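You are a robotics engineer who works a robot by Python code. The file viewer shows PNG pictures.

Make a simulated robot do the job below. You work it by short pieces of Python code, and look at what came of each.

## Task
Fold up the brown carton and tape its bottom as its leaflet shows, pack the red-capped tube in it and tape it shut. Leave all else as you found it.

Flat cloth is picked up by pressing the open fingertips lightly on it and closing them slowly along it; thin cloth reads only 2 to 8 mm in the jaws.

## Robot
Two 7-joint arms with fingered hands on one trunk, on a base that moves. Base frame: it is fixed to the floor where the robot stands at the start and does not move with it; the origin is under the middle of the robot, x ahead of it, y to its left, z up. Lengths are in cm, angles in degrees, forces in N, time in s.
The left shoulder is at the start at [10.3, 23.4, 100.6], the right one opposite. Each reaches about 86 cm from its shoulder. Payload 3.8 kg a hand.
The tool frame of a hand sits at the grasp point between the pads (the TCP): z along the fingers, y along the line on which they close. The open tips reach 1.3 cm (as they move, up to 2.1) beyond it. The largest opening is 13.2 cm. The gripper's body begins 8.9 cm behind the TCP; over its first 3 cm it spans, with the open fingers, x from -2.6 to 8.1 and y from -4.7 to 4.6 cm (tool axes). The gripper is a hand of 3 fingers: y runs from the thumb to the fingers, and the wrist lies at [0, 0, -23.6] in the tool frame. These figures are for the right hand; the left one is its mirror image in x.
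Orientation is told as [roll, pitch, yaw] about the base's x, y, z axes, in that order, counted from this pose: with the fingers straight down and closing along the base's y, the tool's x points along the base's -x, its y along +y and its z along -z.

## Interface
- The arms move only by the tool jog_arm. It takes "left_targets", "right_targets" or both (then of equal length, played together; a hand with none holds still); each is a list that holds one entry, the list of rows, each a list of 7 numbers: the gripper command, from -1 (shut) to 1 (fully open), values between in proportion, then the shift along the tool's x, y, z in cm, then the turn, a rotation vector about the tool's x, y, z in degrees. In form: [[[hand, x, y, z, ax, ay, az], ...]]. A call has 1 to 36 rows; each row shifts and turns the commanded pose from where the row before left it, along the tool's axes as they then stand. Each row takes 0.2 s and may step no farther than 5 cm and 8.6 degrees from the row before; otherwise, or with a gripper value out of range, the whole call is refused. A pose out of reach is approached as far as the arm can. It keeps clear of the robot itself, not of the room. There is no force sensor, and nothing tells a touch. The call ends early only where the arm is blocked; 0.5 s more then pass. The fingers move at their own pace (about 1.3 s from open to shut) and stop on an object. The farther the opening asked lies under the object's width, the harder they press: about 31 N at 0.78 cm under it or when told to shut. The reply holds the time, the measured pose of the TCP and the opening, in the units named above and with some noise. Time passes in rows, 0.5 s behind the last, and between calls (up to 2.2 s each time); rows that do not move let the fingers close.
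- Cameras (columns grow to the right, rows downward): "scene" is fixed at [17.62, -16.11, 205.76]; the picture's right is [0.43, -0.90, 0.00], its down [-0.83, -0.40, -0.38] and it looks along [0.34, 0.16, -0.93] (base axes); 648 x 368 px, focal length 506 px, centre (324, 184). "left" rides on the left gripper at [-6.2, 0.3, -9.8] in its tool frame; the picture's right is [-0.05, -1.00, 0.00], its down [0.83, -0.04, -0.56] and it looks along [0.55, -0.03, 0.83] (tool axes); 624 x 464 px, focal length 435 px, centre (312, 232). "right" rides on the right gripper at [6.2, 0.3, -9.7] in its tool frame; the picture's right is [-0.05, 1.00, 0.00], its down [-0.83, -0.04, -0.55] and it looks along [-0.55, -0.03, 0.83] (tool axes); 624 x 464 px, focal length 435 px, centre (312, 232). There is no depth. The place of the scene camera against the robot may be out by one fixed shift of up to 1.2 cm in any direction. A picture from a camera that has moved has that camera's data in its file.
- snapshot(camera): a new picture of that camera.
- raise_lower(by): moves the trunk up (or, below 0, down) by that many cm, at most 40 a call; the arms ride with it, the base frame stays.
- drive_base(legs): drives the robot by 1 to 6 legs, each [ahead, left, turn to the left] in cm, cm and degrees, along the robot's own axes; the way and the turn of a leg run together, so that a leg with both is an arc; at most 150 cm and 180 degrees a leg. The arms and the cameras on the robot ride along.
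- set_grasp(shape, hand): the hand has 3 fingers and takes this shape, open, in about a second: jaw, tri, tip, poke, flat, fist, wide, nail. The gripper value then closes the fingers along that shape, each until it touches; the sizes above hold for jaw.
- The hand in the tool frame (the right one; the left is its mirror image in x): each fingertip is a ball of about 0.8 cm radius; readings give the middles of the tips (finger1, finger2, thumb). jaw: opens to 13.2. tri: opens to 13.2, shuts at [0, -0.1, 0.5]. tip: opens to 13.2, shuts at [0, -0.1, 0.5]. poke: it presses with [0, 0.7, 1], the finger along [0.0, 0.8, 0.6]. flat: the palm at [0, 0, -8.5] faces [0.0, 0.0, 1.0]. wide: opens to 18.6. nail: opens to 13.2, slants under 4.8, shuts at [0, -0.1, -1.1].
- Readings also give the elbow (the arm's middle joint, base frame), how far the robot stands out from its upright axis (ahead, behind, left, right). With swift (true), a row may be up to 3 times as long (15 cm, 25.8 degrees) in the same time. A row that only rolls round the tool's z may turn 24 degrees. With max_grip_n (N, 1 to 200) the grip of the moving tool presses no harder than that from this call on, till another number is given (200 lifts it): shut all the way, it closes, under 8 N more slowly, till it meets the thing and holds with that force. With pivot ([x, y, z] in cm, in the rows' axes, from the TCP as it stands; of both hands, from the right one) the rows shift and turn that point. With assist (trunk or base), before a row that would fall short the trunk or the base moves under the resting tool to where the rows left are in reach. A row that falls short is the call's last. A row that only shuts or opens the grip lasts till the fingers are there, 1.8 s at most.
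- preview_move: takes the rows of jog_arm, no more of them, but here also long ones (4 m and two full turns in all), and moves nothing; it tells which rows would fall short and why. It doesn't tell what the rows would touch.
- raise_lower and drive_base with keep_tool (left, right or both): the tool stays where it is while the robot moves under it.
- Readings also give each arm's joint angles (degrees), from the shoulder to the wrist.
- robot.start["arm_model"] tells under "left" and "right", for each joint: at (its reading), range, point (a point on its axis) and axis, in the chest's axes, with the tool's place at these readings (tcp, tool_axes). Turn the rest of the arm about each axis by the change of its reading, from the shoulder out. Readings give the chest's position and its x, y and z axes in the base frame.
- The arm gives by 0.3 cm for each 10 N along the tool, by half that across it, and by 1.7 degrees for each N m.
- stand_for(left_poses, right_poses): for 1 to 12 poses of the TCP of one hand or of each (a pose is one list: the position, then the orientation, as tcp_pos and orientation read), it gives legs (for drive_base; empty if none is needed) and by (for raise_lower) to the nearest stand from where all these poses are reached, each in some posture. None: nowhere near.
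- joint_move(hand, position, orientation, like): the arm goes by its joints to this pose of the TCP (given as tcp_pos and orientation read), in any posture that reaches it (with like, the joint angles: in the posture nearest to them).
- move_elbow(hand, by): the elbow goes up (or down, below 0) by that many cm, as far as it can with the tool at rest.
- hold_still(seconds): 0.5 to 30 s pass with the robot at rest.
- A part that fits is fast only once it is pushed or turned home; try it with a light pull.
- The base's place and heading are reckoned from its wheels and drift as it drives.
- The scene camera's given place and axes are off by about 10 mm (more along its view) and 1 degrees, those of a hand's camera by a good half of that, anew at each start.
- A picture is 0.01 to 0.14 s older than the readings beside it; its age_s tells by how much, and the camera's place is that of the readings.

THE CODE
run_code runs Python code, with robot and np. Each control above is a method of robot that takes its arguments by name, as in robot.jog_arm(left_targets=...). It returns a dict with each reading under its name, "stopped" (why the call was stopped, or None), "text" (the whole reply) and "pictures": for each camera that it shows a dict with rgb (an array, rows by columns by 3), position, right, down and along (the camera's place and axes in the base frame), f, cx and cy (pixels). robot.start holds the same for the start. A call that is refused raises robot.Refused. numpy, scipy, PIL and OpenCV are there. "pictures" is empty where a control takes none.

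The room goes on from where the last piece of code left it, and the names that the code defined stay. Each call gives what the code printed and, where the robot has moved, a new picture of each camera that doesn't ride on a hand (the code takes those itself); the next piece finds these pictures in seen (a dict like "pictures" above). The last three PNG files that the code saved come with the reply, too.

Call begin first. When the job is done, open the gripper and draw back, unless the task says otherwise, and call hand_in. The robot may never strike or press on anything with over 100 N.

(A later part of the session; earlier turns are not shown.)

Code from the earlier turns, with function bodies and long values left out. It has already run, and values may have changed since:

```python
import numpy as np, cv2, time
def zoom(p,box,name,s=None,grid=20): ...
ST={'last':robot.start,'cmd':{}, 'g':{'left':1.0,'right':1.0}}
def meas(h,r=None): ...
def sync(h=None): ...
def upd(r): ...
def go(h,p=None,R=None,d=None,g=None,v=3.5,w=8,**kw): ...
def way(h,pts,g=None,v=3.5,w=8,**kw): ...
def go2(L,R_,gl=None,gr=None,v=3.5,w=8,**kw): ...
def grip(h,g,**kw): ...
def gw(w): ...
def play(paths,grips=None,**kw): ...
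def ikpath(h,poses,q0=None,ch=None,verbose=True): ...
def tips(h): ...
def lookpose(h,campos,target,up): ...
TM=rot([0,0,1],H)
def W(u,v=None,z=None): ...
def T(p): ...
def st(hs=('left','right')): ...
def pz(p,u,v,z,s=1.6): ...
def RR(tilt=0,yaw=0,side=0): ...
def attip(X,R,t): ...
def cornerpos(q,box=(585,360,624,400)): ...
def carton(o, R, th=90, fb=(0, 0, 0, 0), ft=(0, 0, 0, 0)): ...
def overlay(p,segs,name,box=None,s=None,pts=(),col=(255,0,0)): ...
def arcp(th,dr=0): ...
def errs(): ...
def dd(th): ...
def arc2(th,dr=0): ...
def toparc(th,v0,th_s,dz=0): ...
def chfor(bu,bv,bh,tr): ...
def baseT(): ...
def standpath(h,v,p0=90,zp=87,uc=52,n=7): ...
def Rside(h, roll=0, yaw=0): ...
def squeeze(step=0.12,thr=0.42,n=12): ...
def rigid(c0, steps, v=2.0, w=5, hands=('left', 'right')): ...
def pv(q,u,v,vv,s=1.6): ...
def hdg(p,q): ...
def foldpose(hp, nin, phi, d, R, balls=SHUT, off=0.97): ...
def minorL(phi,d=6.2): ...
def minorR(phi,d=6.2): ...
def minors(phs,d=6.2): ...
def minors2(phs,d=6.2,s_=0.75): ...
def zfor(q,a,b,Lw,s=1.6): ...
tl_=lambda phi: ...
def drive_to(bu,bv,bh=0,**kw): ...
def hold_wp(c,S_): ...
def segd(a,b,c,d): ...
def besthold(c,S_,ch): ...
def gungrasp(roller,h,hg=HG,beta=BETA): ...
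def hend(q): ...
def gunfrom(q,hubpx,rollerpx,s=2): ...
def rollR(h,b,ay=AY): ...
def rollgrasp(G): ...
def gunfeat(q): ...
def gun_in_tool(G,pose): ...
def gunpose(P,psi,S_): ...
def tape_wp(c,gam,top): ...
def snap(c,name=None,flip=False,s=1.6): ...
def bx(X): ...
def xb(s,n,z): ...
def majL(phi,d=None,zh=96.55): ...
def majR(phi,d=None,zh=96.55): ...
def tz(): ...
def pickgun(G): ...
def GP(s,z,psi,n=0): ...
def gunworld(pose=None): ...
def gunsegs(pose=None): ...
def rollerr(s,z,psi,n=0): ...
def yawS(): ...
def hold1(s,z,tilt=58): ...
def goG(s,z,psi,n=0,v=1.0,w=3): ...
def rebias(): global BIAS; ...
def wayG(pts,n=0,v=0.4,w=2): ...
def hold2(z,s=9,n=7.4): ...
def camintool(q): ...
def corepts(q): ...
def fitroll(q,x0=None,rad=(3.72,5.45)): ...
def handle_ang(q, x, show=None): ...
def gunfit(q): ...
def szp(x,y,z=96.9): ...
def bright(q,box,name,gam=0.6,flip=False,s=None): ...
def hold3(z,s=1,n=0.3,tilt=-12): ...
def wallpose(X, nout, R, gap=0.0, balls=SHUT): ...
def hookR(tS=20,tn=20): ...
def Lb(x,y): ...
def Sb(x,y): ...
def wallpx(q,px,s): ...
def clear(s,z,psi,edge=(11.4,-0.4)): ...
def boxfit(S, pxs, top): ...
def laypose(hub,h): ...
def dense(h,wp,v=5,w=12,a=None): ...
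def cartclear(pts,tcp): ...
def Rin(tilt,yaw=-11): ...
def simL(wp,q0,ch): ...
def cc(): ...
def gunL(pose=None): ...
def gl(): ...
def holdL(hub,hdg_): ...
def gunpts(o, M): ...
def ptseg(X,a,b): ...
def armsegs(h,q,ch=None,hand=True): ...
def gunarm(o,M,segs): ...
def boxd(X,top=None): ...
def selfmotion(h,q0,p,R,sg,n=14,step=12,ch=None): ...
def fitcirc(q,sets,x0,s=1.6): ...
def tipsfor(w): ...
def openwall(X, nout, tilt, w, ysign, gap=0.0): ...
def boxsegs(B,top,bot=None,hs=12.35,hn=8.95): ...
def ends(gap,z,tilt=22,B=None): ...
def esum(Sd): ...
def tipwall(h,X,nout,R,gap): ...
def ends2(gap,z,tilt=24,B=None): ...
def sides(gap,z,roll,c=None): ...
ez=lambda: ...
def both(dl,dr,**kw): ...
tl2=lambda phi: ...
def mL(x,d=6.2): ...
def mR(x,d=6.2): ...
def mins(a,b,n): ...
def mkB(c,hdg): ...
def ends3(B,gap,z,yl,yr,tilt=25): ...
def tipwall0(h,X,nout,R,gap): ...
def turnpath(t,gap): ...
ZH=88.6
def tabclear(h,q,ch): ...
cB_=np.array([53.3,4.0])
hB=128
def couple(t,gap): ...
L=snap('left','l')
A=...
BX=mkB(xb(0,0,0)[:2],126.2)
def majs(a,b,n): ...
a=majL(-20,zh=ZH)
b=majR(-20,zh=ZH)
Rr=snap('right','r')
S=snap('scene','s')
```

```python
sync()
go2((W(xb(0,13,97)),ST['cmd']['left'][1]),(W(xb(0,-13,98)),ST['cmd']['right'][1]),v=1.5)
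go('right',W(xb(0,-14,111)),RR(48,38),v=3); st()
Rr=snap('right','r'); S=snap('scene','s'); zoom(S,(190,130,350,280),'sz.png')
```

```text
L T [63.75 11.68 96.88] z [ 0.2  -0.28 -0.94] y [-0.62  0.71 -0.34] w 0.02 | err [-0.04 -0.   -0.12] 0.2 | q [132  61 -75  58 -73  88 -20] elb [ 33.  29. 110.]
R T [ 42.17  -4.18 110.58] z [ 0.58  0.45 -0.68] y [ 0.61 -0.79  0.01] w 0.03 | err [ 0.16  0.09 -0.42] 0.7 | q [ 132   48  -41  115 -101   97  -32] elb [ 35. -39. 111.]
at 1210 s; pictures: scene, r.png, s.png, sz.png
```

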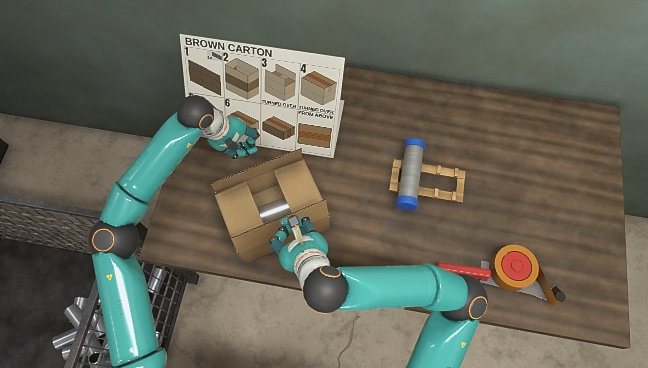

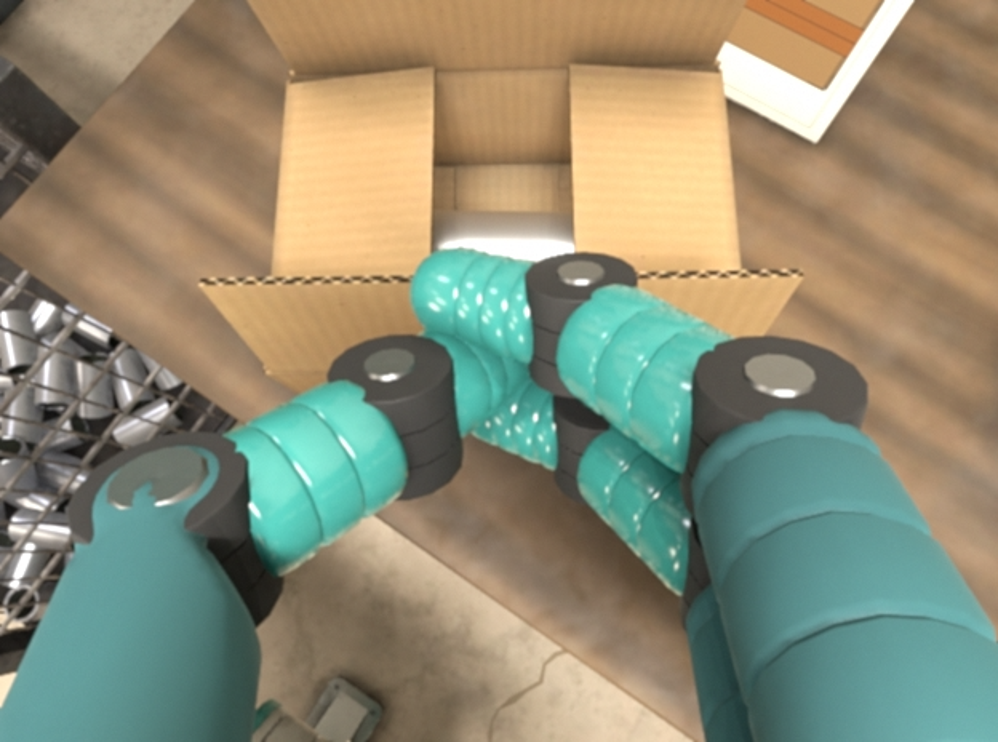

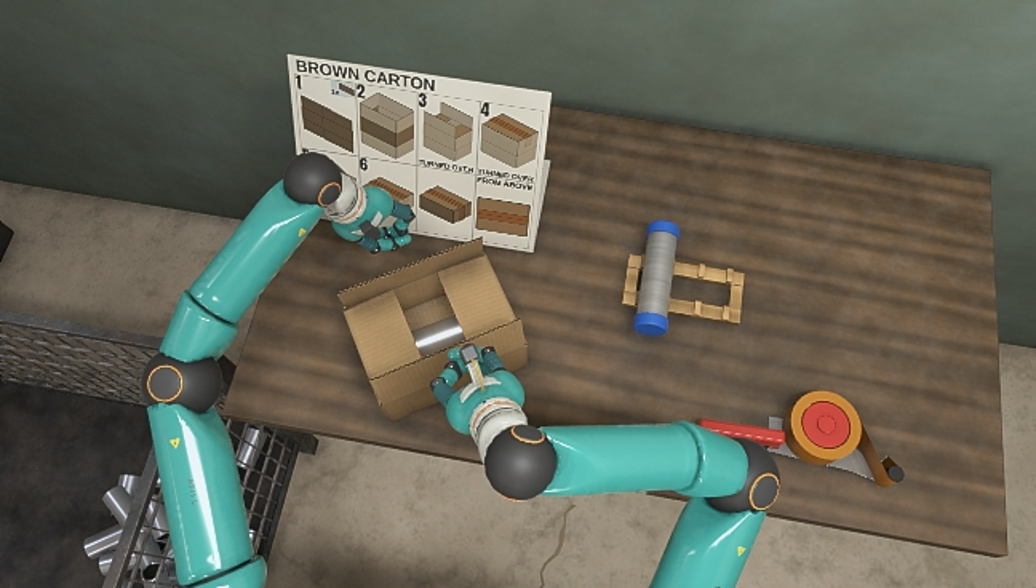

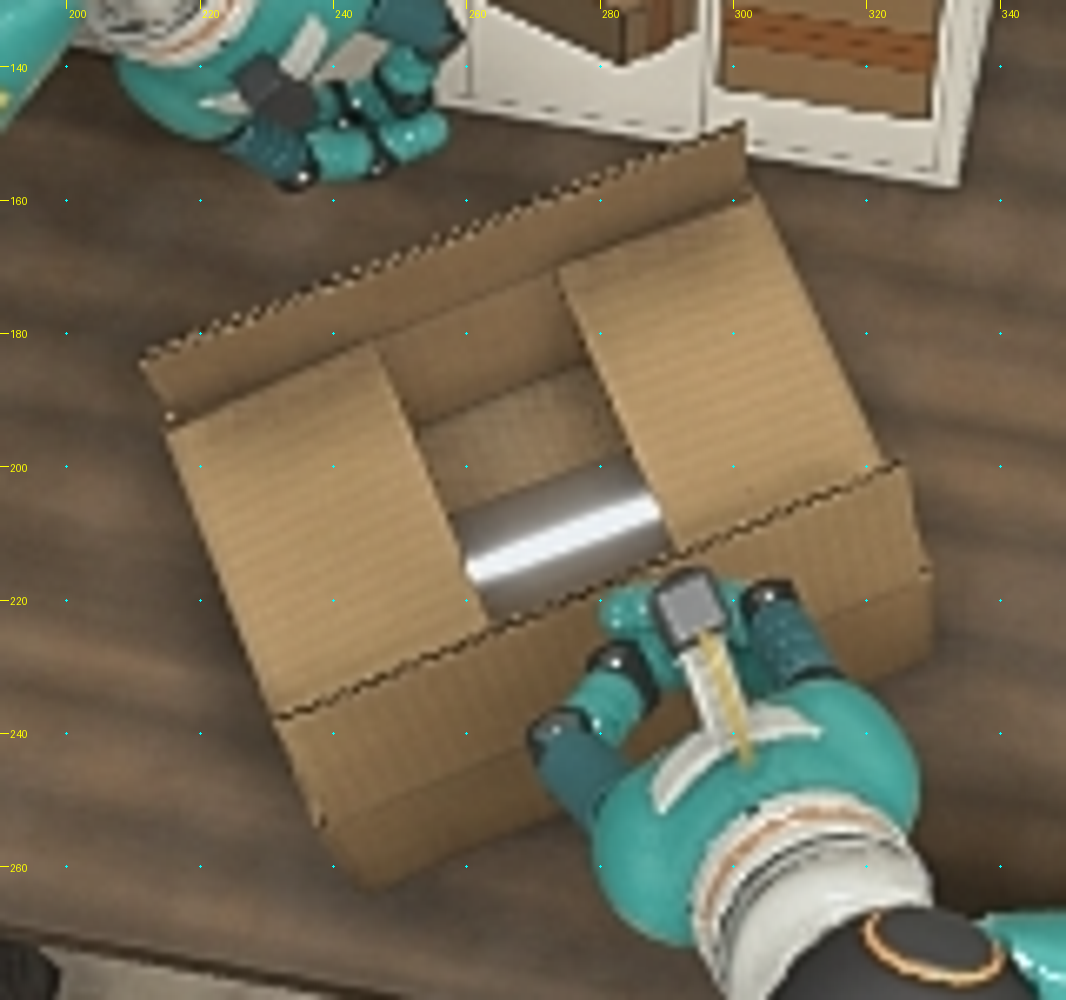

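```python
A=[pz(Rr,291,72,88.6),pz(Rr,719,65,88.6),pz(Rr,266,373,88.6),pz(Rr,201,283,96.8),pz(Rr,803,273,96.8)]
for a in A: print(bx(a))
for nm,pr,ps in (('+s tip',(433,68),(246.3,181.5)),('-s tip',(570,65),(273.6,169.5)),('+s hinge',(288,85),(215,195.3)),('-s hinge',(720,71),(303,160))):
    print(nm,bx(pz(Rr,*pr,88.6)),bx(pz(S,*ps,88.6,1)))
grip('right',gw(10.6),max_grip_n=60); upd(robot.hold_still(seconds=1.5)); print(ST['last']['right_fingertips'],ST['last']['right_width'])
```

```text
[12.25  9.26 88.6 ]
[-11.59   8.47  88.6 ]
[12.62 -8.22 88.6 ]
[12.28 -6.56 96.8 ]
[-11.14  -7.01  96.8 ]
+s tip [ 4.2  9.1 88.6] [ 3.56  9.47 88.6 ]
-s tip [-3.44  8.9  88.6 ] [-4.03  9.42 88.6 ]
+s hinge [12.38  8.43 88.6 ] [12.11  9.52 88.6 ]
-s hinge [-11.61   8.09  88.6 ] [-11.95   8.48  88.6 ]
[[1.22, 6.11, 0.54], [-1.26, 6.12, 0.47], [-0.06, -6.27, 0.43]] 10.55
at 1216 s; pictures: scene
```

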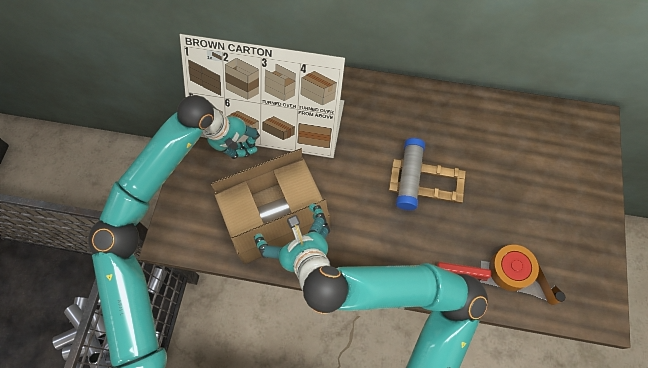

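```python
BX=mkB(xb(0.55,0.2,0)[:2],124.4)
def spreadR(z,n=-2.0,tilt=4):
    R=RR(tilt,34.4); return attip(xb(0,n,z),R,[0,-0.07,0.47]),R
ikpath('right',[spreadR(z) for z in (104,95,86)])
go('left',W(xb(3,15,97)),v=2)
go('right',*spreadR(103),v=3); go('right',*spreadR(91),v=2); st(['right'])
for z in (89,88,87.3,86.9,86.6,86.3,86.0):
    go('right',*spreadR(z),v=0.5); e=T(meas('right')[0]-ST['cmd']['right'][0]); print(z,np.round(e,2),np.round([bx(T(t)) for t in tips('right')],2).tolist())
    if e[2]>0.4: break
Rr=snap('right','r')
```

```text
[154   5 -70  11 -83 110 -82] 0.0 0.2 elb [ 31.  -6. 115.]
[141  18 -71  47 -82 101 -62] 0.0 0.0 elb [ 39. -12. 111.]
[133  20 -75  58 -84  92 -57] 0.0 0.0 elb [ 41. -14. 107.]
R T [51.62  3.37 91.1 ] z [ 0.05  0.03 -1.  ] y [ 0.56 -0.83  0.  ] w 10.55 | err [ 0.12  0.02 -0.37] 0.4 | q [135  18 -66  52 -89 101 -60] elb [ 35. -22. 107.]
89 [ 0.16  0.04 -0.3 ] [[-6.24, -0.64, 88.72], [-6.25, -3.12, 88.63], [6.14, -1.9, 88.73]]
88 [ 0.2   0.06 -0.23] [[-6.24, -0.58, 87.78], [-6.29, -2.99, 87.64], [6.08, -1.78, 87.8]]
87.3 [ 0.14  0.04 -0.24] [[-6.22, -0.64, 87.07], [-6.17, -3.04, 86.94], [6.21, -1.87, 87.01]]
86.9 [ 0.2  -0.03 -0.29] [[-6.32, -0.63, 86.62], [-6.27, -3.03, 86.49], [5.85, -1.92, 86.72]]
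86.6 [ 0.19 -0.06 -0.12] [[-6.33, -0.65, 86.5], [-6.29, -3.05, 86.37], [5.96, -1.87, 86.5]]
86.3 [ 0.17  0.01 -0.14] [[-6.27, -0.64, 86.17], [-6.22, -3.03, 86.03], [6.03, -1.83, 86.19]]
86.0 [ 0.16 -0.    0.14] [[-6.27, -0.66, 86.11], [-6.22, -3.06, 85.97], [6.03, -1.84, 86.22]]
at 1230 s; pictures: scene, r.png
```

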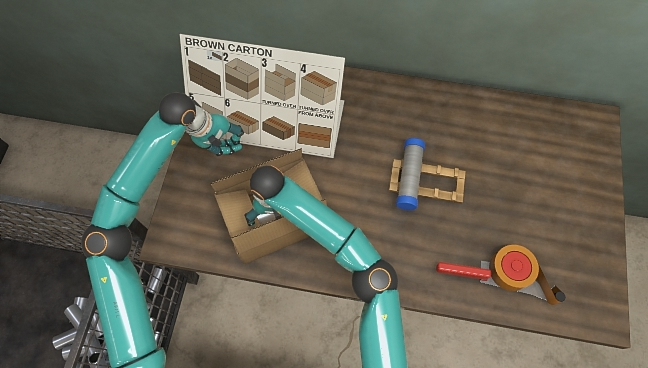

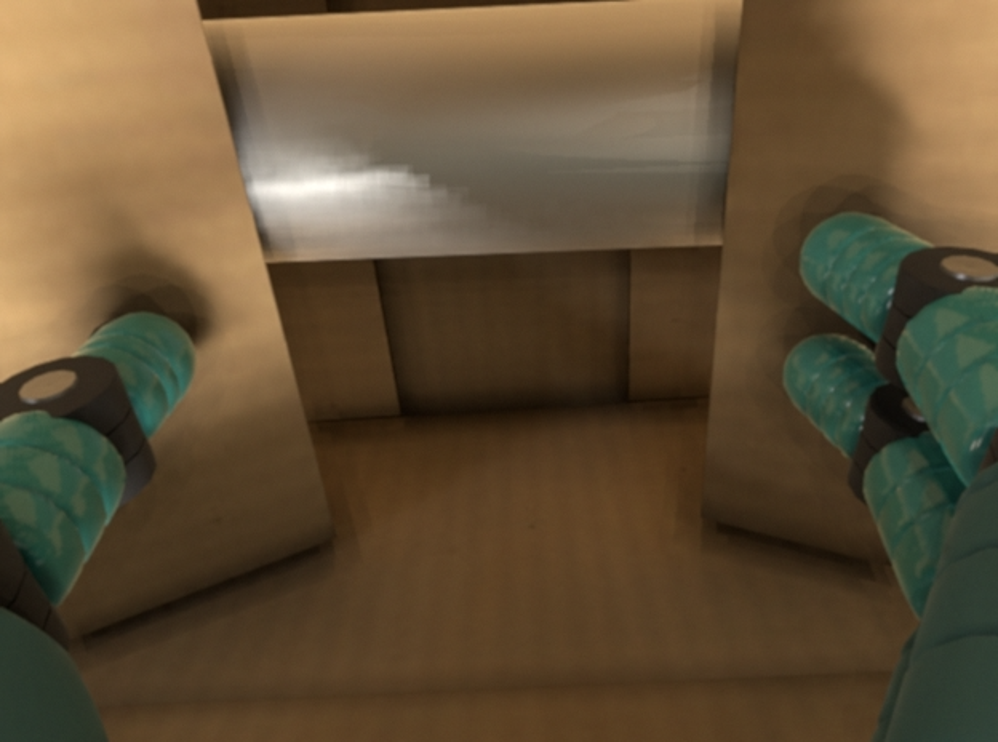

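```python
upd(robot.hold_still(seconds=1.5))
go('right',*spreadR(90),v=1); go('right',*spreadR(101,tilt=8),v=2.5)
go('right',W(xb(0,-14,111)),RR(48,36),v=3); st()
Rr=snap('right','r')
```

```text
L T [63.73 15.52 96.83] z [ 0.2  -0.28 -0.94] y [-0.62  0.7  -0.35] w 0.02 | err [-0.09  0.01 -0.17] 0.1 | q [132  64 -74  56 -72  90 -24] elb [ 32.  31. 110.]
R T [ 41.77  -3.28 110.71] z [ 0.6   0.43 -0.68] y [ 0.58 -0.81  0.  ] w 10.59 | err [ 0.19  0.06 -0.29] 0.6 | q [140  51 -50 114 -97  91 -28] elb [ 33. -40. 114.]
at 1239 s; pictures: scene, r.png
```

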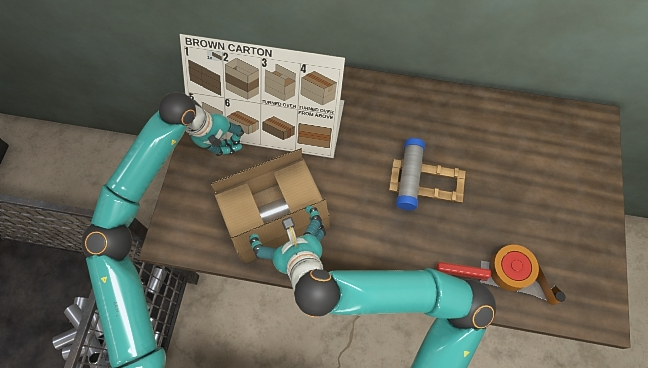

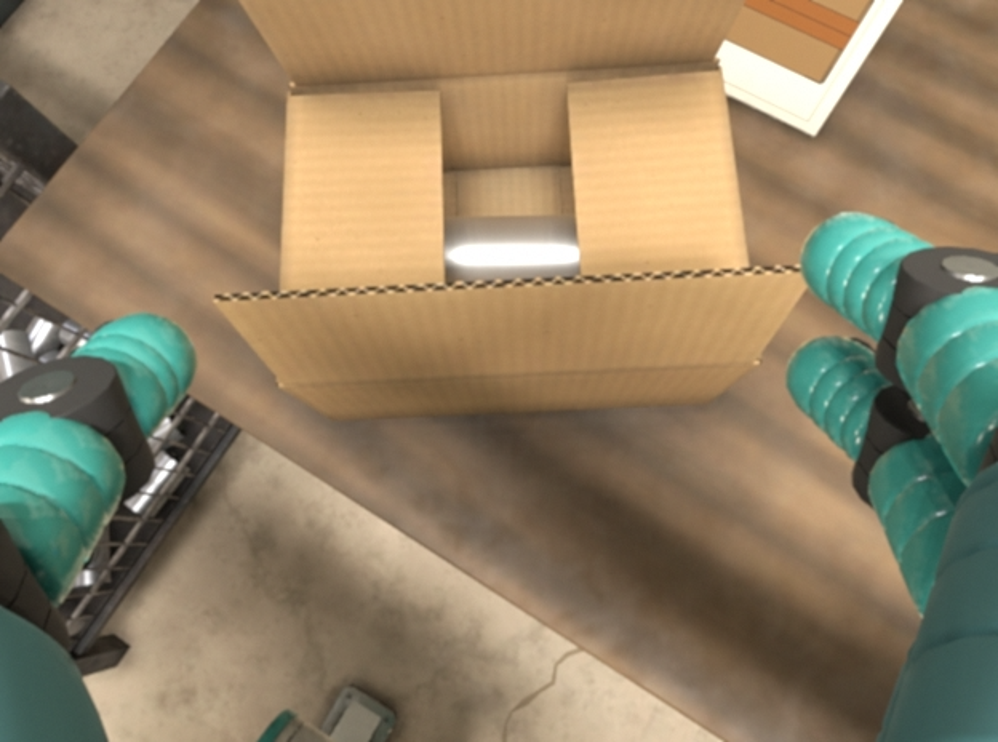

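```python
A=np.array([pz(Rr,292,86,88.6),pz(Rr,718,63,88.6),pz(Rr,758,363,88.6),pz(Rr,280,385,88.6)]); print([np.round(bx(a),2) for a in A])
d=(A[0]+A[3]-A[1]-A[2]); hh=np.degrees(np.arctan2(d[1],d[0])); print(A.mean(0),hh)
BX=mkB(A.mean(0)[:2]+BX['n'][:2]*0.1,hh)
grip('right',-1,max_grip_n=30); upd(robot.hold_still(seconds=2.0))
a=majL(-8,zh=ZH); b=majR(-8,zh=ZH)
go2((a[0]+W(BX['n']*1+[0,0,1]),a[1]),(b[0]+W(-BX['n']*1.5+[0,0,5]),b[1]),v=2.5); go2(a,b,v=1.5); st()
def ferr(): return np.round(np.r_[bx(T(meas('left')[0]))-bx(T(ST['cmd']['left'][0])),bx(T(meas('right')[0]))-bx(T(ST['cmd']['right'][0]))],2)
print(ferr())
for p0,p1,n in ((-8,25,8),(25,35,3),(35,43,3),(43,51,3),(51,60,3)):
    ok=majs(p0,p1,n); e=ferr(); print(p1,ok,e)
    if not ok or np.hypot(e[1],e[2])+np.hypot(e[4],e[5])>1.2: break
Rr=snap('right','r')
```

```text
[array([11.81,  8.38, 88.6 ]), array([-11.95,   8.49,  88.6 ]), array([-12.17,  -8.62,  88.6 ]), array([11.63, -8.88, 88.6 ])]
[53.1   4.33 88.6 ] 124.84259610248925
L T [62.78 11.29 94.36] z [ 0.14 -0.33 -0.94] y [-0.61  0.72 -0.34] w 0.02 | err [-0.01  0.01 -0.01] 0.2 | q [129  61 -73  59 -70  89 -22] elb [ 33.  30. 108.]
R T [43.84 -2.25 94.14] z [ 0.51  0.43 -0.75] y [ 0.64 -0.77  0.  ] w 0.0 | err [ 0.24  0.16 -0.25] 0.3 | q [ 123   50  -59  123 -111   82  -28] elb [ 36. -41. 105.]
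[ 0.02 -0.   -0.01 -0.    0.29 -0.25]
25 True [ 0.13  0.12  0.03 -0.04  0.15 -0.37]
35 True [ 0.13  0.27 -0.21 -0.14  0.07 -0.35]
43 True [ 0.1   0.19 -0.1  -0.04  0.23 -0.19]
51 True [-0.04  0.1   0.08  0.03  0.12 -0.17]
60 True [ 0.04  0.15  0.26 -0.02  0.08 -0.09]
at 1259 s; pictures: scene, r.png
```

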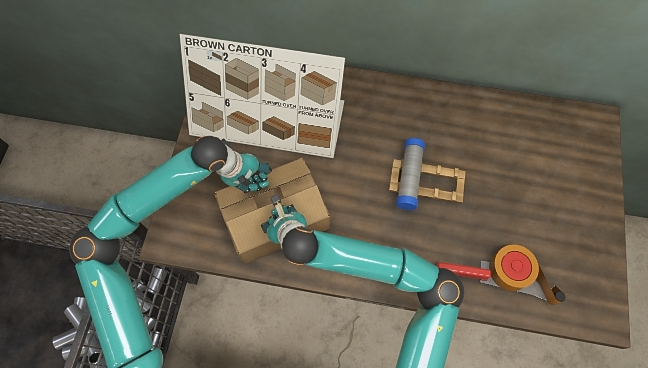

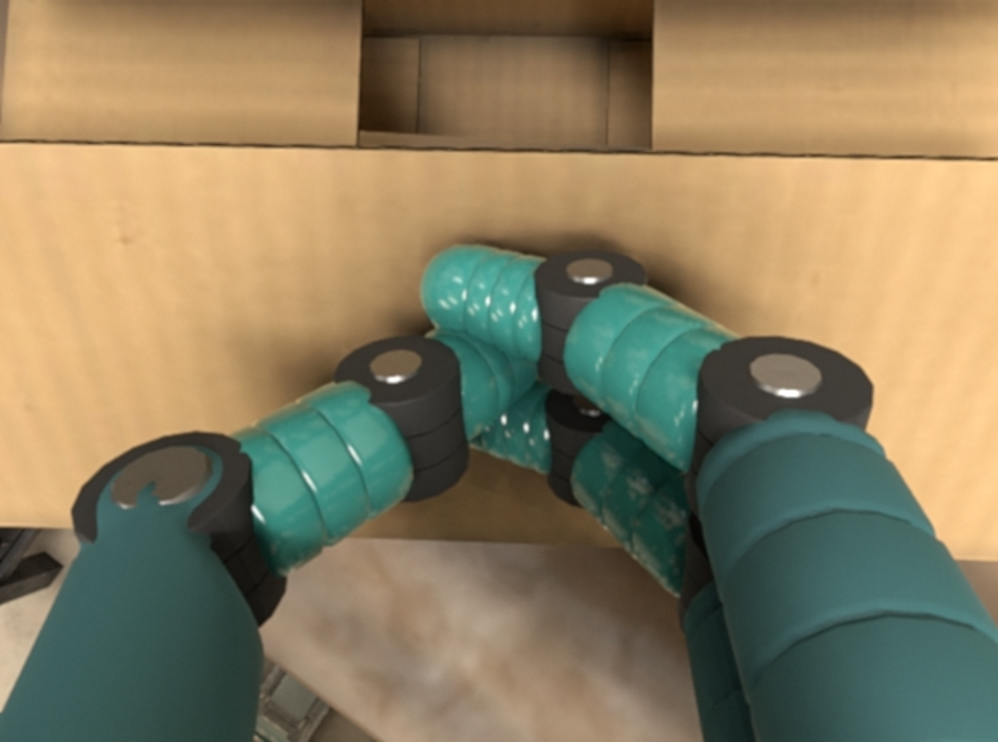

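```python
for p0,p1,n in ((60,70,3),(70,78,3),(78,85,3),(85,90,2),(90,93,2)):
    ok=majs(p0,p1,n); e=ferr(); print(p1,ok,e)
    if not ok or np.hypot(e[1],e[2])+np.hypot(e[4],e[5])>1.0: break
print([np.round(bx(T(t)),2) for t in tips('left')],[np.round(bx(T(t)),2) for t in tips('right')])
Rr=snap('right','r'); L=snap('left','l')
```

```text
70 True [ 0.05 -0.01  0.13 -0.11  0.08  0.15]
78 True [-0.    0.14  0.19 -0.1   0.04  0.09]
85 True [ 0.   -0.08  0.28 -0.08  0.22 -0.  ]
90 True [-0.01 -0.    0.34  0.05  0.17  0.07]
93 True [ 0.02 -0.01  0.26 -0.23  0.13  0.03]
[array([ 0.06,  4.75, 89.54]), array([-0.43,  2.4 , 90.05]), array([ 0.42,  3.51, 89.76])] [array([ 0.07, -2.39, 90.8 ]), array([ 0.  , -4.44, 89.51]), array([-0.31, -3.48, 90.29])]
at 1267 s; pictures: scene, r.png, l.png
```

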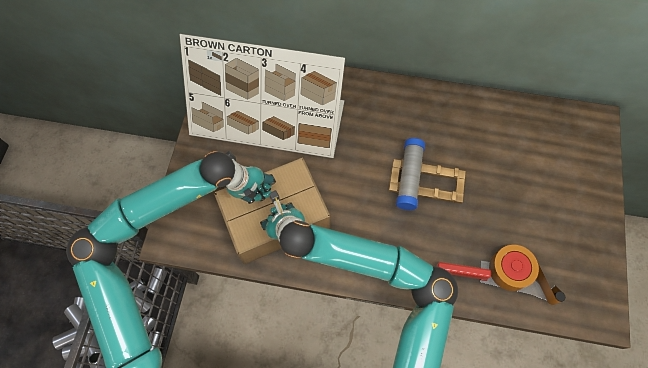

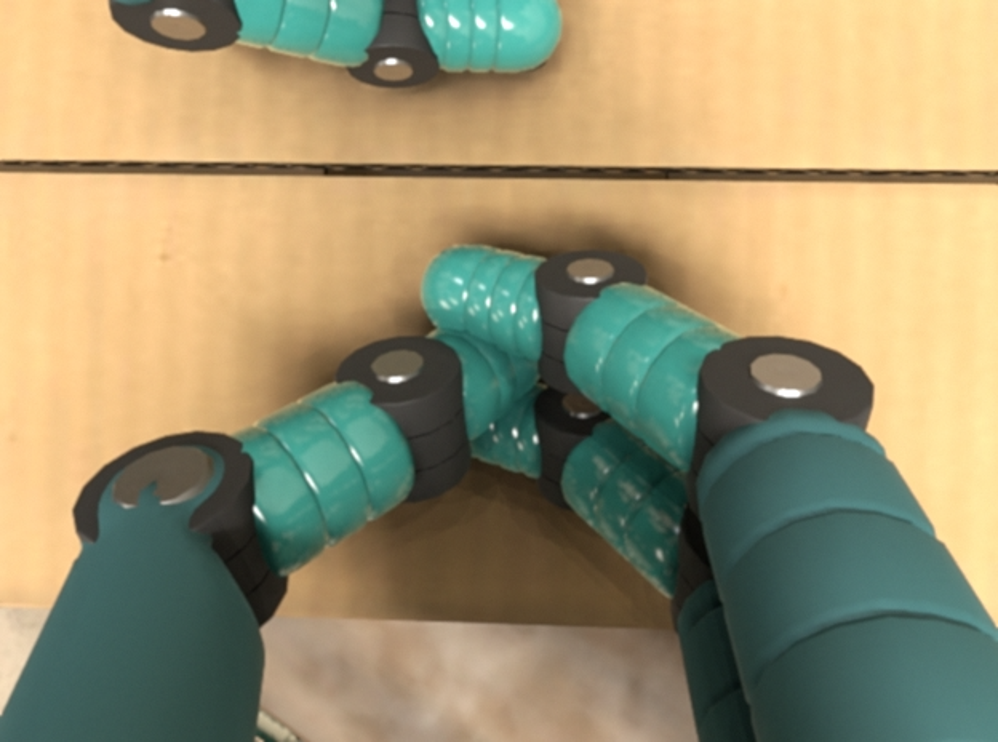

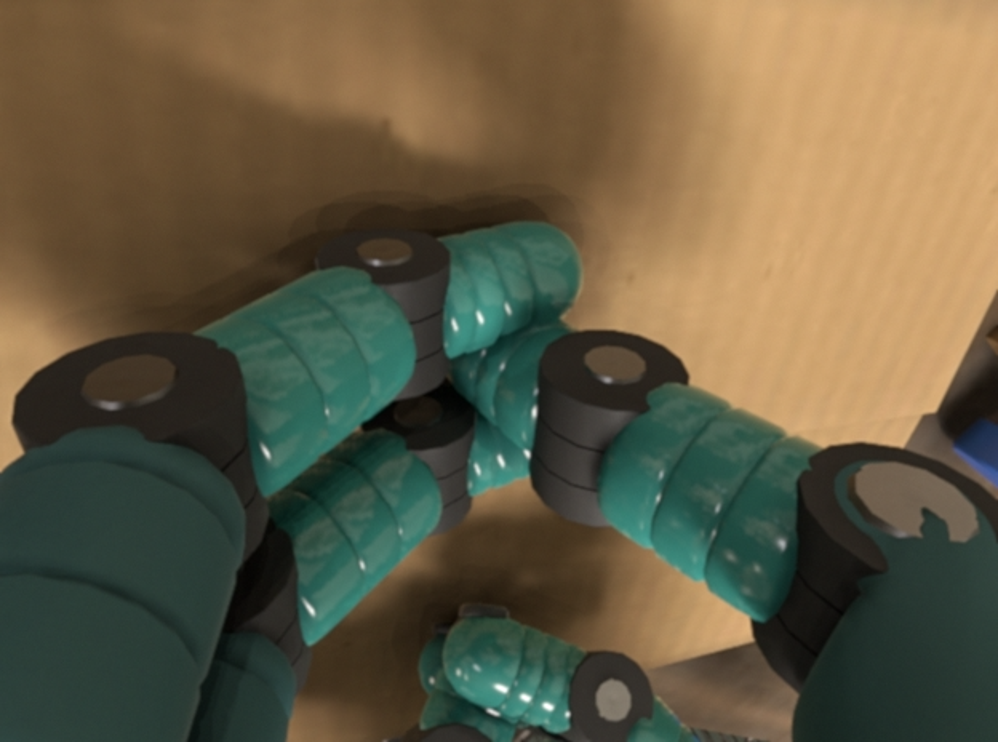

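```python
for p0,p1,n in ((93,96,2),):
    ok=majs(p0,p1,n); e=ferr(); print(p1,ok,e)
print([np.round(bx(T(t)),2) for t in tips('left')],[np.round(bx(T(t)),2) for t in tips('right')])
Rr=snap('right','r0'); print([np.round(bx(pz(Rr,*p,88.8)),2) for p in ((2,165),(996,178))])
majs(96,55,8)
both(BX['n']*1.5+[0,0,5],-BX['n']*3+[0,0,6],v=2.5)
go2((W(xb(9,9,101)),ST['cmd']['left'][1]),(W(xb(0,-14,108)),RR(48,35)),v=3); grip('right',0.6); st()
Rr=snap('right','r'); S=snap('scene','s')
```

```text
96 True [ 0.15 -0.13  0.12 -0.06  0.26  0.18]
[array([ 0.19,  4.59, 89.19]), array([-0.31,  2.25, 89.7 ]), array([ 0.54,  3.35, 89.41])] [array([ 0.24, -2.18, 90.72]), array([ 0.17, -4.23, 89.42]), array([-0.14, -3.27, 90.21])]
[array([ 9.63,  0.34, 88.8 ]), array([-9.45,  0.35, 88.8 ])]
L T [ 55.36  16.91 100.81] z [ 0.19 -0.29 -0.94] y [-0.61  0.72 -0.34] w 0.02 | err [-0.07 -0.01 -0.19] 0.3 | q [133  78 -70  78 -69  94 -14] elb [ 27.  37. 111.]
R T [ 41.96  -3.39 107.71] z [ 0.61  0.42 -0.68] y [ 0.57 -0.82  0.  ] w 10.49 | err [ 0.27  0.22 -0.29] 0.7 | q [ 137   51  -51  118 -101   91  -25] elb [ 34. -40. 113.]
at 1279 s; pictures: scene, r0.png, r.png, s.png
```

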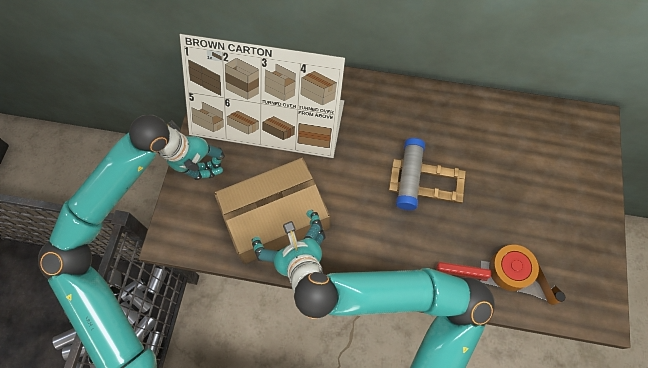

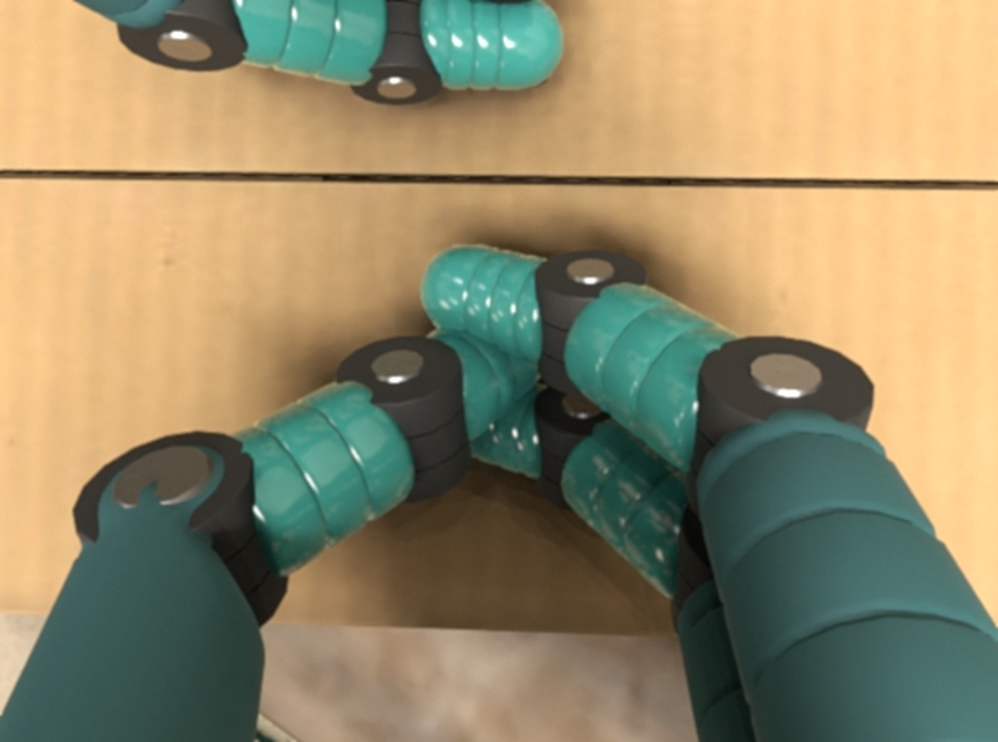

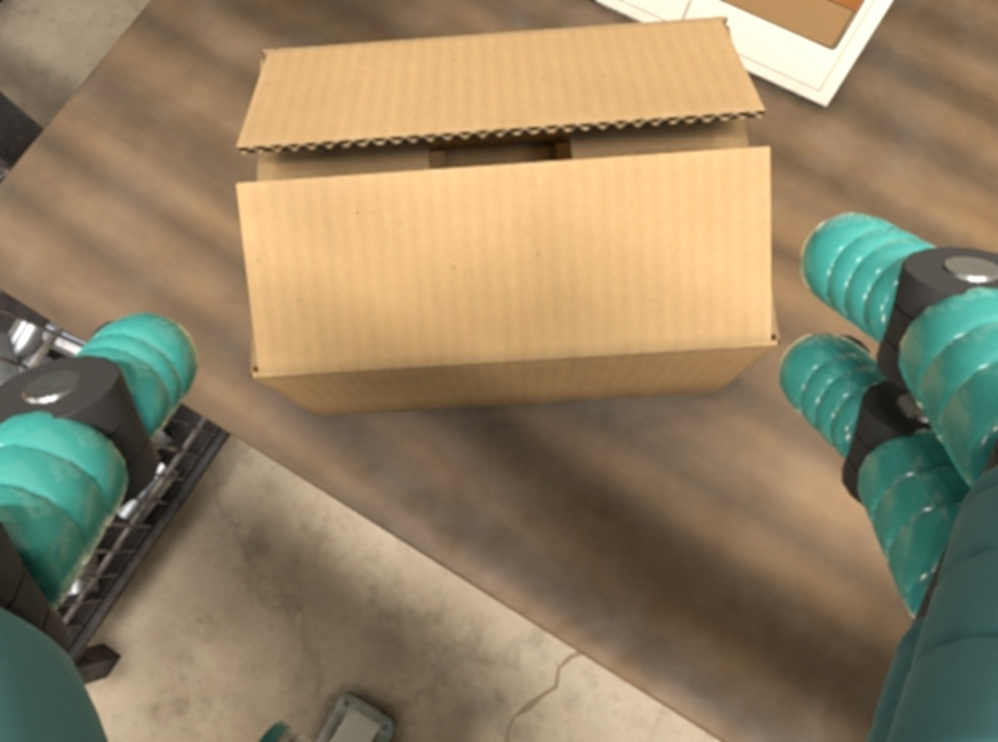

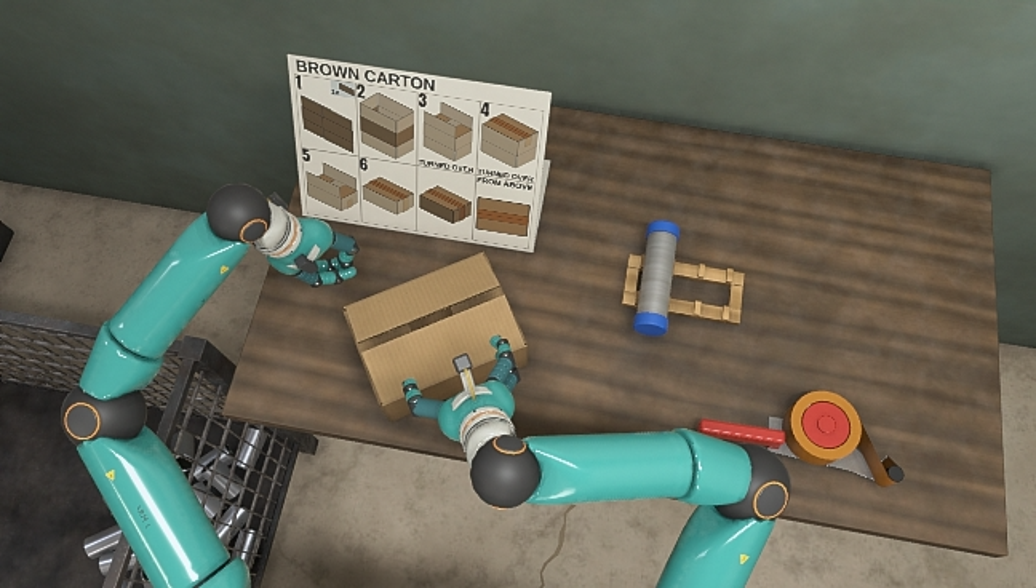

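```python
for z in (88.3,88.6):
    A=np.array([pz(Rr,265,52,z),pz(Rr,725,21,z),pz(Rr,774,338,z),pz(Rr,255,370,z)]); print(z,[np.round(bx(a),2) for a in A], np.linalg.norm(A[0]-A[1]),np.linalg.norm(A[2]-A[3]),np.linalg.norm(A[0]-A[3]))
d=(A[0]+A[3]-A[1]-A[2]); hh=np.degrees(np.arctan2(d[1],d[0])); print(A.mean(0),hh)
BXn=mkB(A.mean(0)[:2],hh)
G=gunfrom(S,(826,425),(895,472),1.6); print(G)
pg,Rg=rollgrasp(G); print(T(pg),TM.T@Rg)
ikpath('right',dense('right',[(W([45,-30,108]),RR(25,0)),(pg+[0,0,16],Rg),(pg,Rg)],v=12,w=25));
```

```text
88.3 [array([11.98,  8.91, 88.3 ]), array([-11.98,   8.8 ,  88.3 ]), array([-12.06,  -8.24,  88.3 ]), array([11.88, -8.33, 88.3 ])] 23.961253655934417 23.939081575476937 17.235792446799245
88.6 [array([11.86,  8.66, 88.6 ]), array([-11.87,   8.55,  88.6 ]), array([-11.94,  -8.32,  88.6 ]), array([11.76, -8.41, 88.6 ])] 23.728889848871493 23.706932781747597 17.06864867343106
[53.31  4.42 88.6 ] 124.82221194885003
hub [ 50.05 -57.17  83.8 ] roller [ 44.7  -67.73  83.4 ] dist 11.8362821773511
{'hub': array([ 50.05, -57.17,  80.9 ]), 'h': array([-0.04,  1.  ,  0.  ])}
[ 50.05 -57.17  81.25] [[ 0.7  -0.72  0.  ]
 [-0.72 -0.7   0.  ]
 [ 0.    0.   -1.  ]]
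[138  62 -50 119 -90  96 -23] 0.0 0.0 elb [ 42. -36. 114.]
[139  72 -53 115 -83 102 -24] 0.0 0.0 elb [ 40. -42. 114.]
[141  80 -58 108 -79 108 -28] 0.0 0.0 elb [ 38. -45. 114.]
[137  89 -64 101 -78 108 -29] 0.0 0.0 elb [ 36. -49. 112.]
[134  92 -71  88 -79 108 -32] 0.0 0.0 elb [ 35. -51. 111.]
[132  90 -78  65 -81 110 -38] 0.0 0.0 elb [ 36. -50. 110.]
[123  93 -81  74 -78  98 -35] 0.0 0.0 elb [ 35. -52. 108.]
[115  94 -85  78 -77  86 -34] 0.0 0.0 elb [ 35. -52. 106.]
at 1279 s; pictures: none, as the robot has not moved
```

```python
BX=mkB(xb(-0.05,0.28,0)[:2],124.82); TOP=88.7
way('right',[(W([45,-30,108]),RR(25,0)),(pg+[0,0,14],Rg)],g=1,v=4); st(['right'])
Rr=snap('right','r',s=2); S=snap('scene','s')
```

```text
R T [ 50.03 -57.    95.  ] z [-0.01 -0.   -1.  ] y [-0.72 -0.7   0.01] w 13.2 | err [-0.02  0.17 -0.25] 0.5 | q [127  90 -75  67 -81 108 -37] elb [ 22. -58. 109.]
at 1285 s; pictures: scene, r.png, s.png
```

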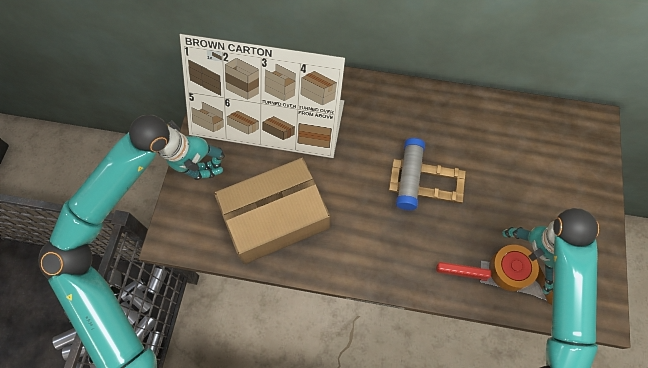

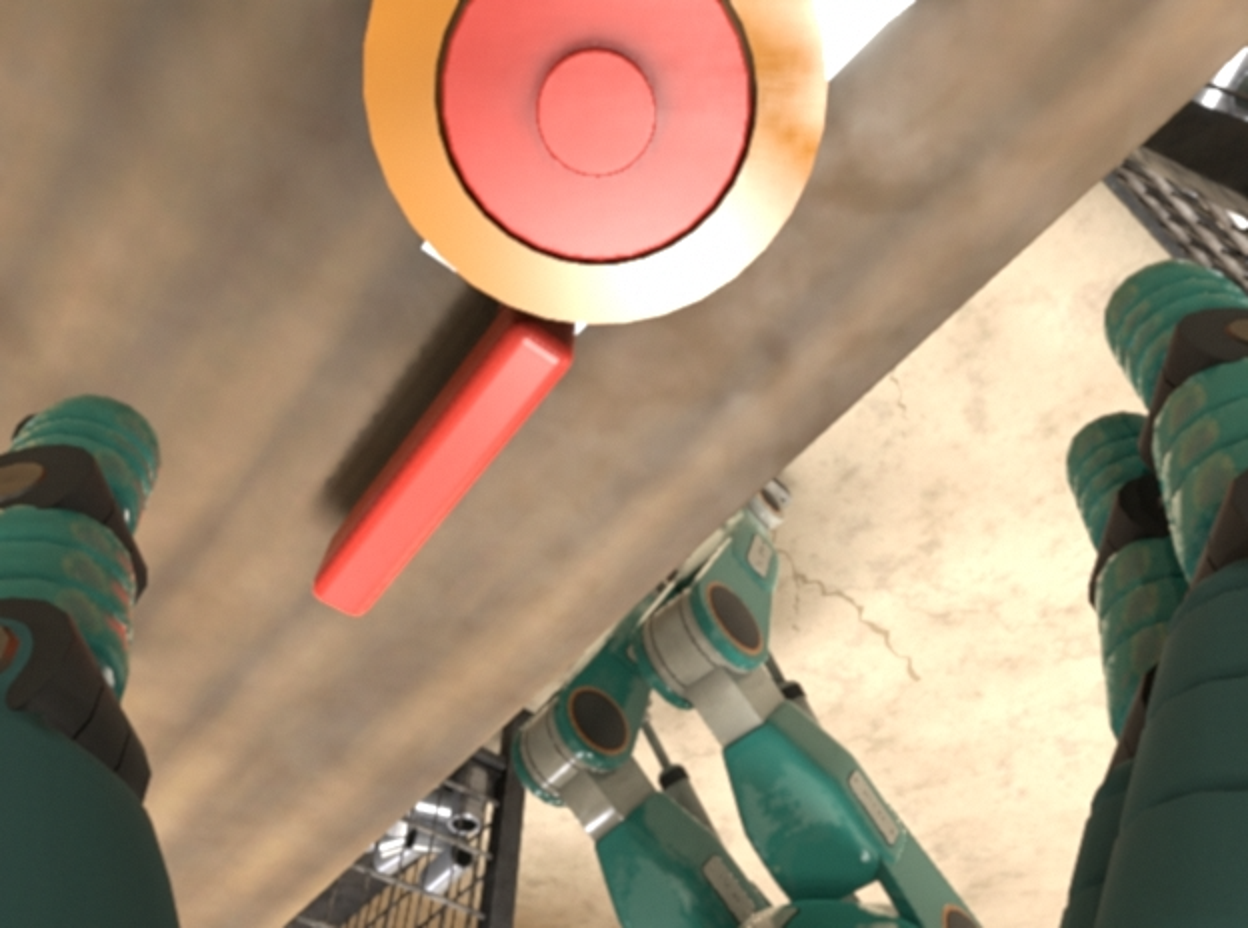

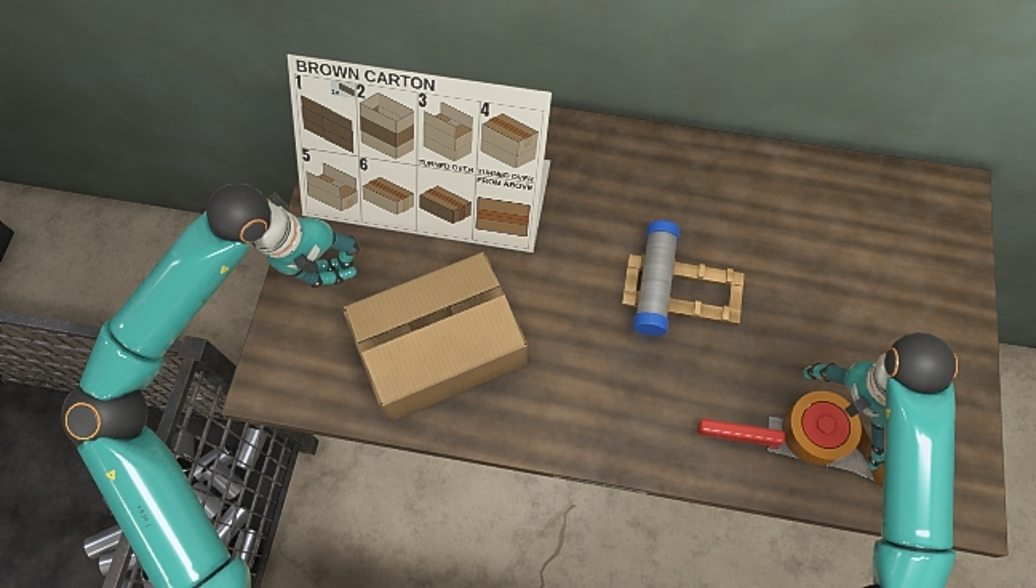

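```python
print(pz(Rr,597,112,84.2,2),pz(Rr,597,112,83.8,2))
R1=Rr
p,R=lookpose('right',W([47.5,-61,106]),W([48,-62,83]),W([0.7,-0.72,0])); print(T(p),(TM.T@R)[:,2])
ikpath('right',[(p,R)])
```

```text
[ 51.71 -58.18  84.2 ] [ 51.66 -58.11  83.8 ]
[ 47.8  -61.6   94.45] [ 0.41 -0.43 -0.8 ]
[ 123  112  -77  109 -107   86  -22] 0.0 0.0 elb [ 26. -57. 109.]
at 1285 s; pictures: none, as the robot has not moved
```

```python
go('right',p+[0,0,1],R,v=3); st(['right']); Rr=snap('right','r',s=2)
```

```text
R T [ 48.04 -61.28  95.34] z [ 0.4  -0.44 -0.8 ] y [-0.69 -0.73  0.05] w 13.2 | err [ 0.24  0.32 -0.11] 0.6 | q [ 122  111  -75  109 -107   88  -22] elb [ 11. -62. 109.]
at 1289 s; pictures: scene, r.png
```

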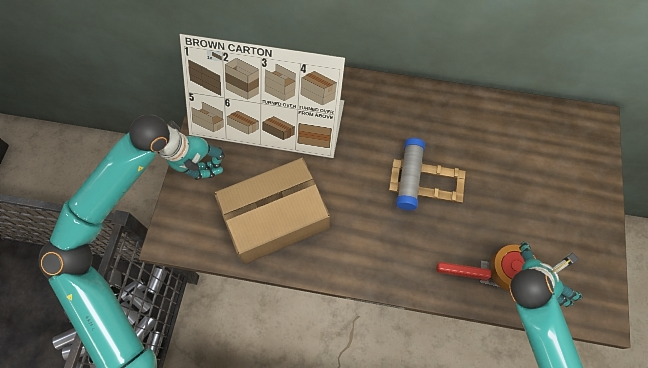

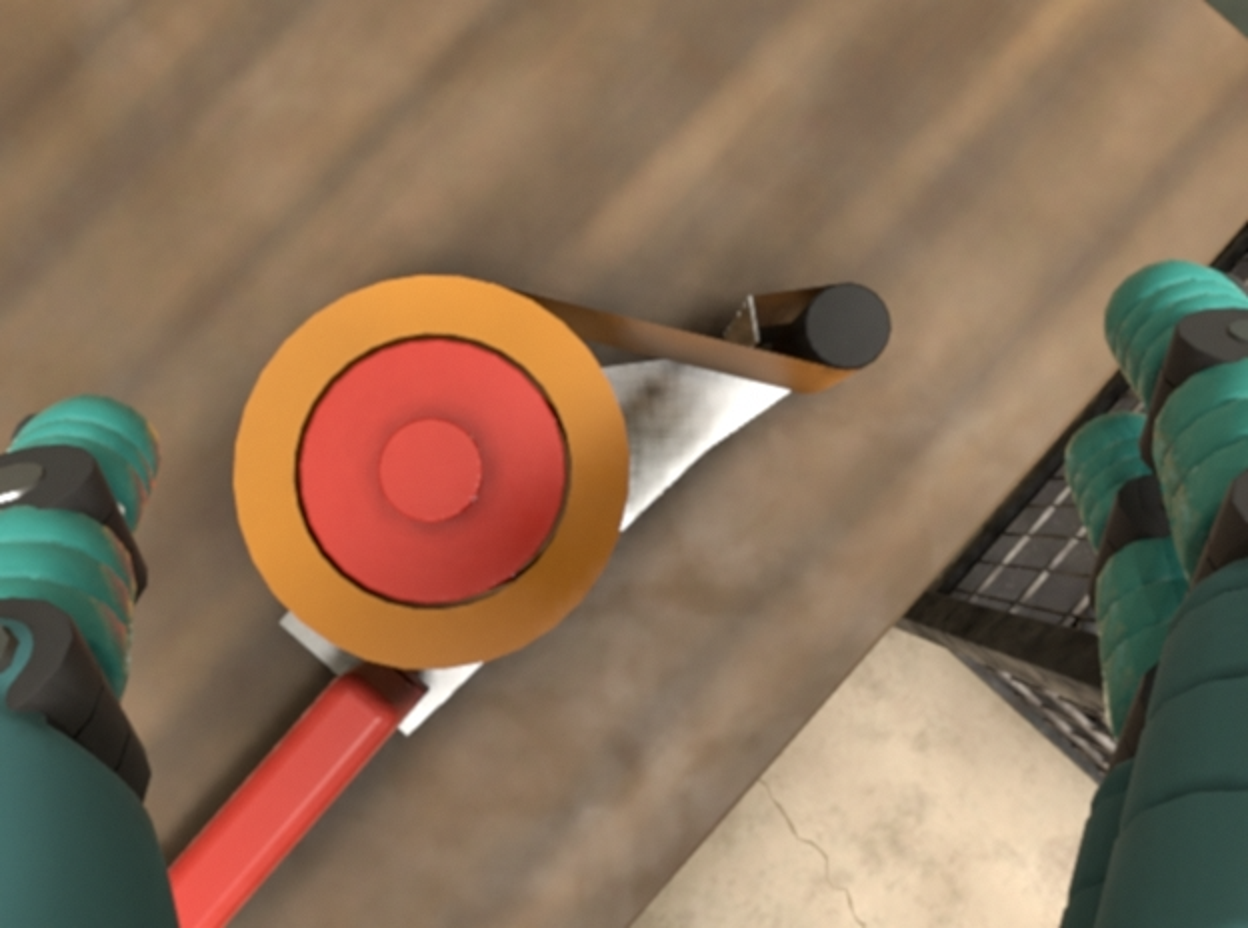

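```python
G=gunfrom(Rr,(433,471),(847,326),2); print(G)
G['hub'][:2]=0.5*(G['hub'][:2]+np.array([51.68,-58.14]))
pg,Rg=rollgrasp(G)
go('right',pg+[0,0,13],Rg,v=3)
pose=pickgun(G); GT0=gun_in_tool(G,pose); print(GT0)
Rr=snap('right','r',s=2)
```

```text
hub [ 51.57 -58.15  83.8 ] roller [ 46.1  -68.95  83.4 ] dist 12.10625241213151
{'hub': array([ 51.57, -58.15,  80.9 ]), 'h': array([-0.04,  1.  ,  0.  ])}
[7.56 7.48 7.45]
R T [ 51.69 -58.05  80.59] z [-0.01 -0.01 -1.  ] y [-0.72 -0.7   0.01] w 9.78 | err [-0.02  0.13 -0.16] 0.7 | q [112  90 -80  72 -79  88 -37] elb [ 22. -59. 105.]
(array([ 4.01, 11.65, -0.16]), array([[-0.75,  0.67, -0.  ],
       [-0.67, -0.75, -0.01],
       [-0.01, -0.01,  1.  ]]))
at 1302 s; pictures: scene, r.png
```

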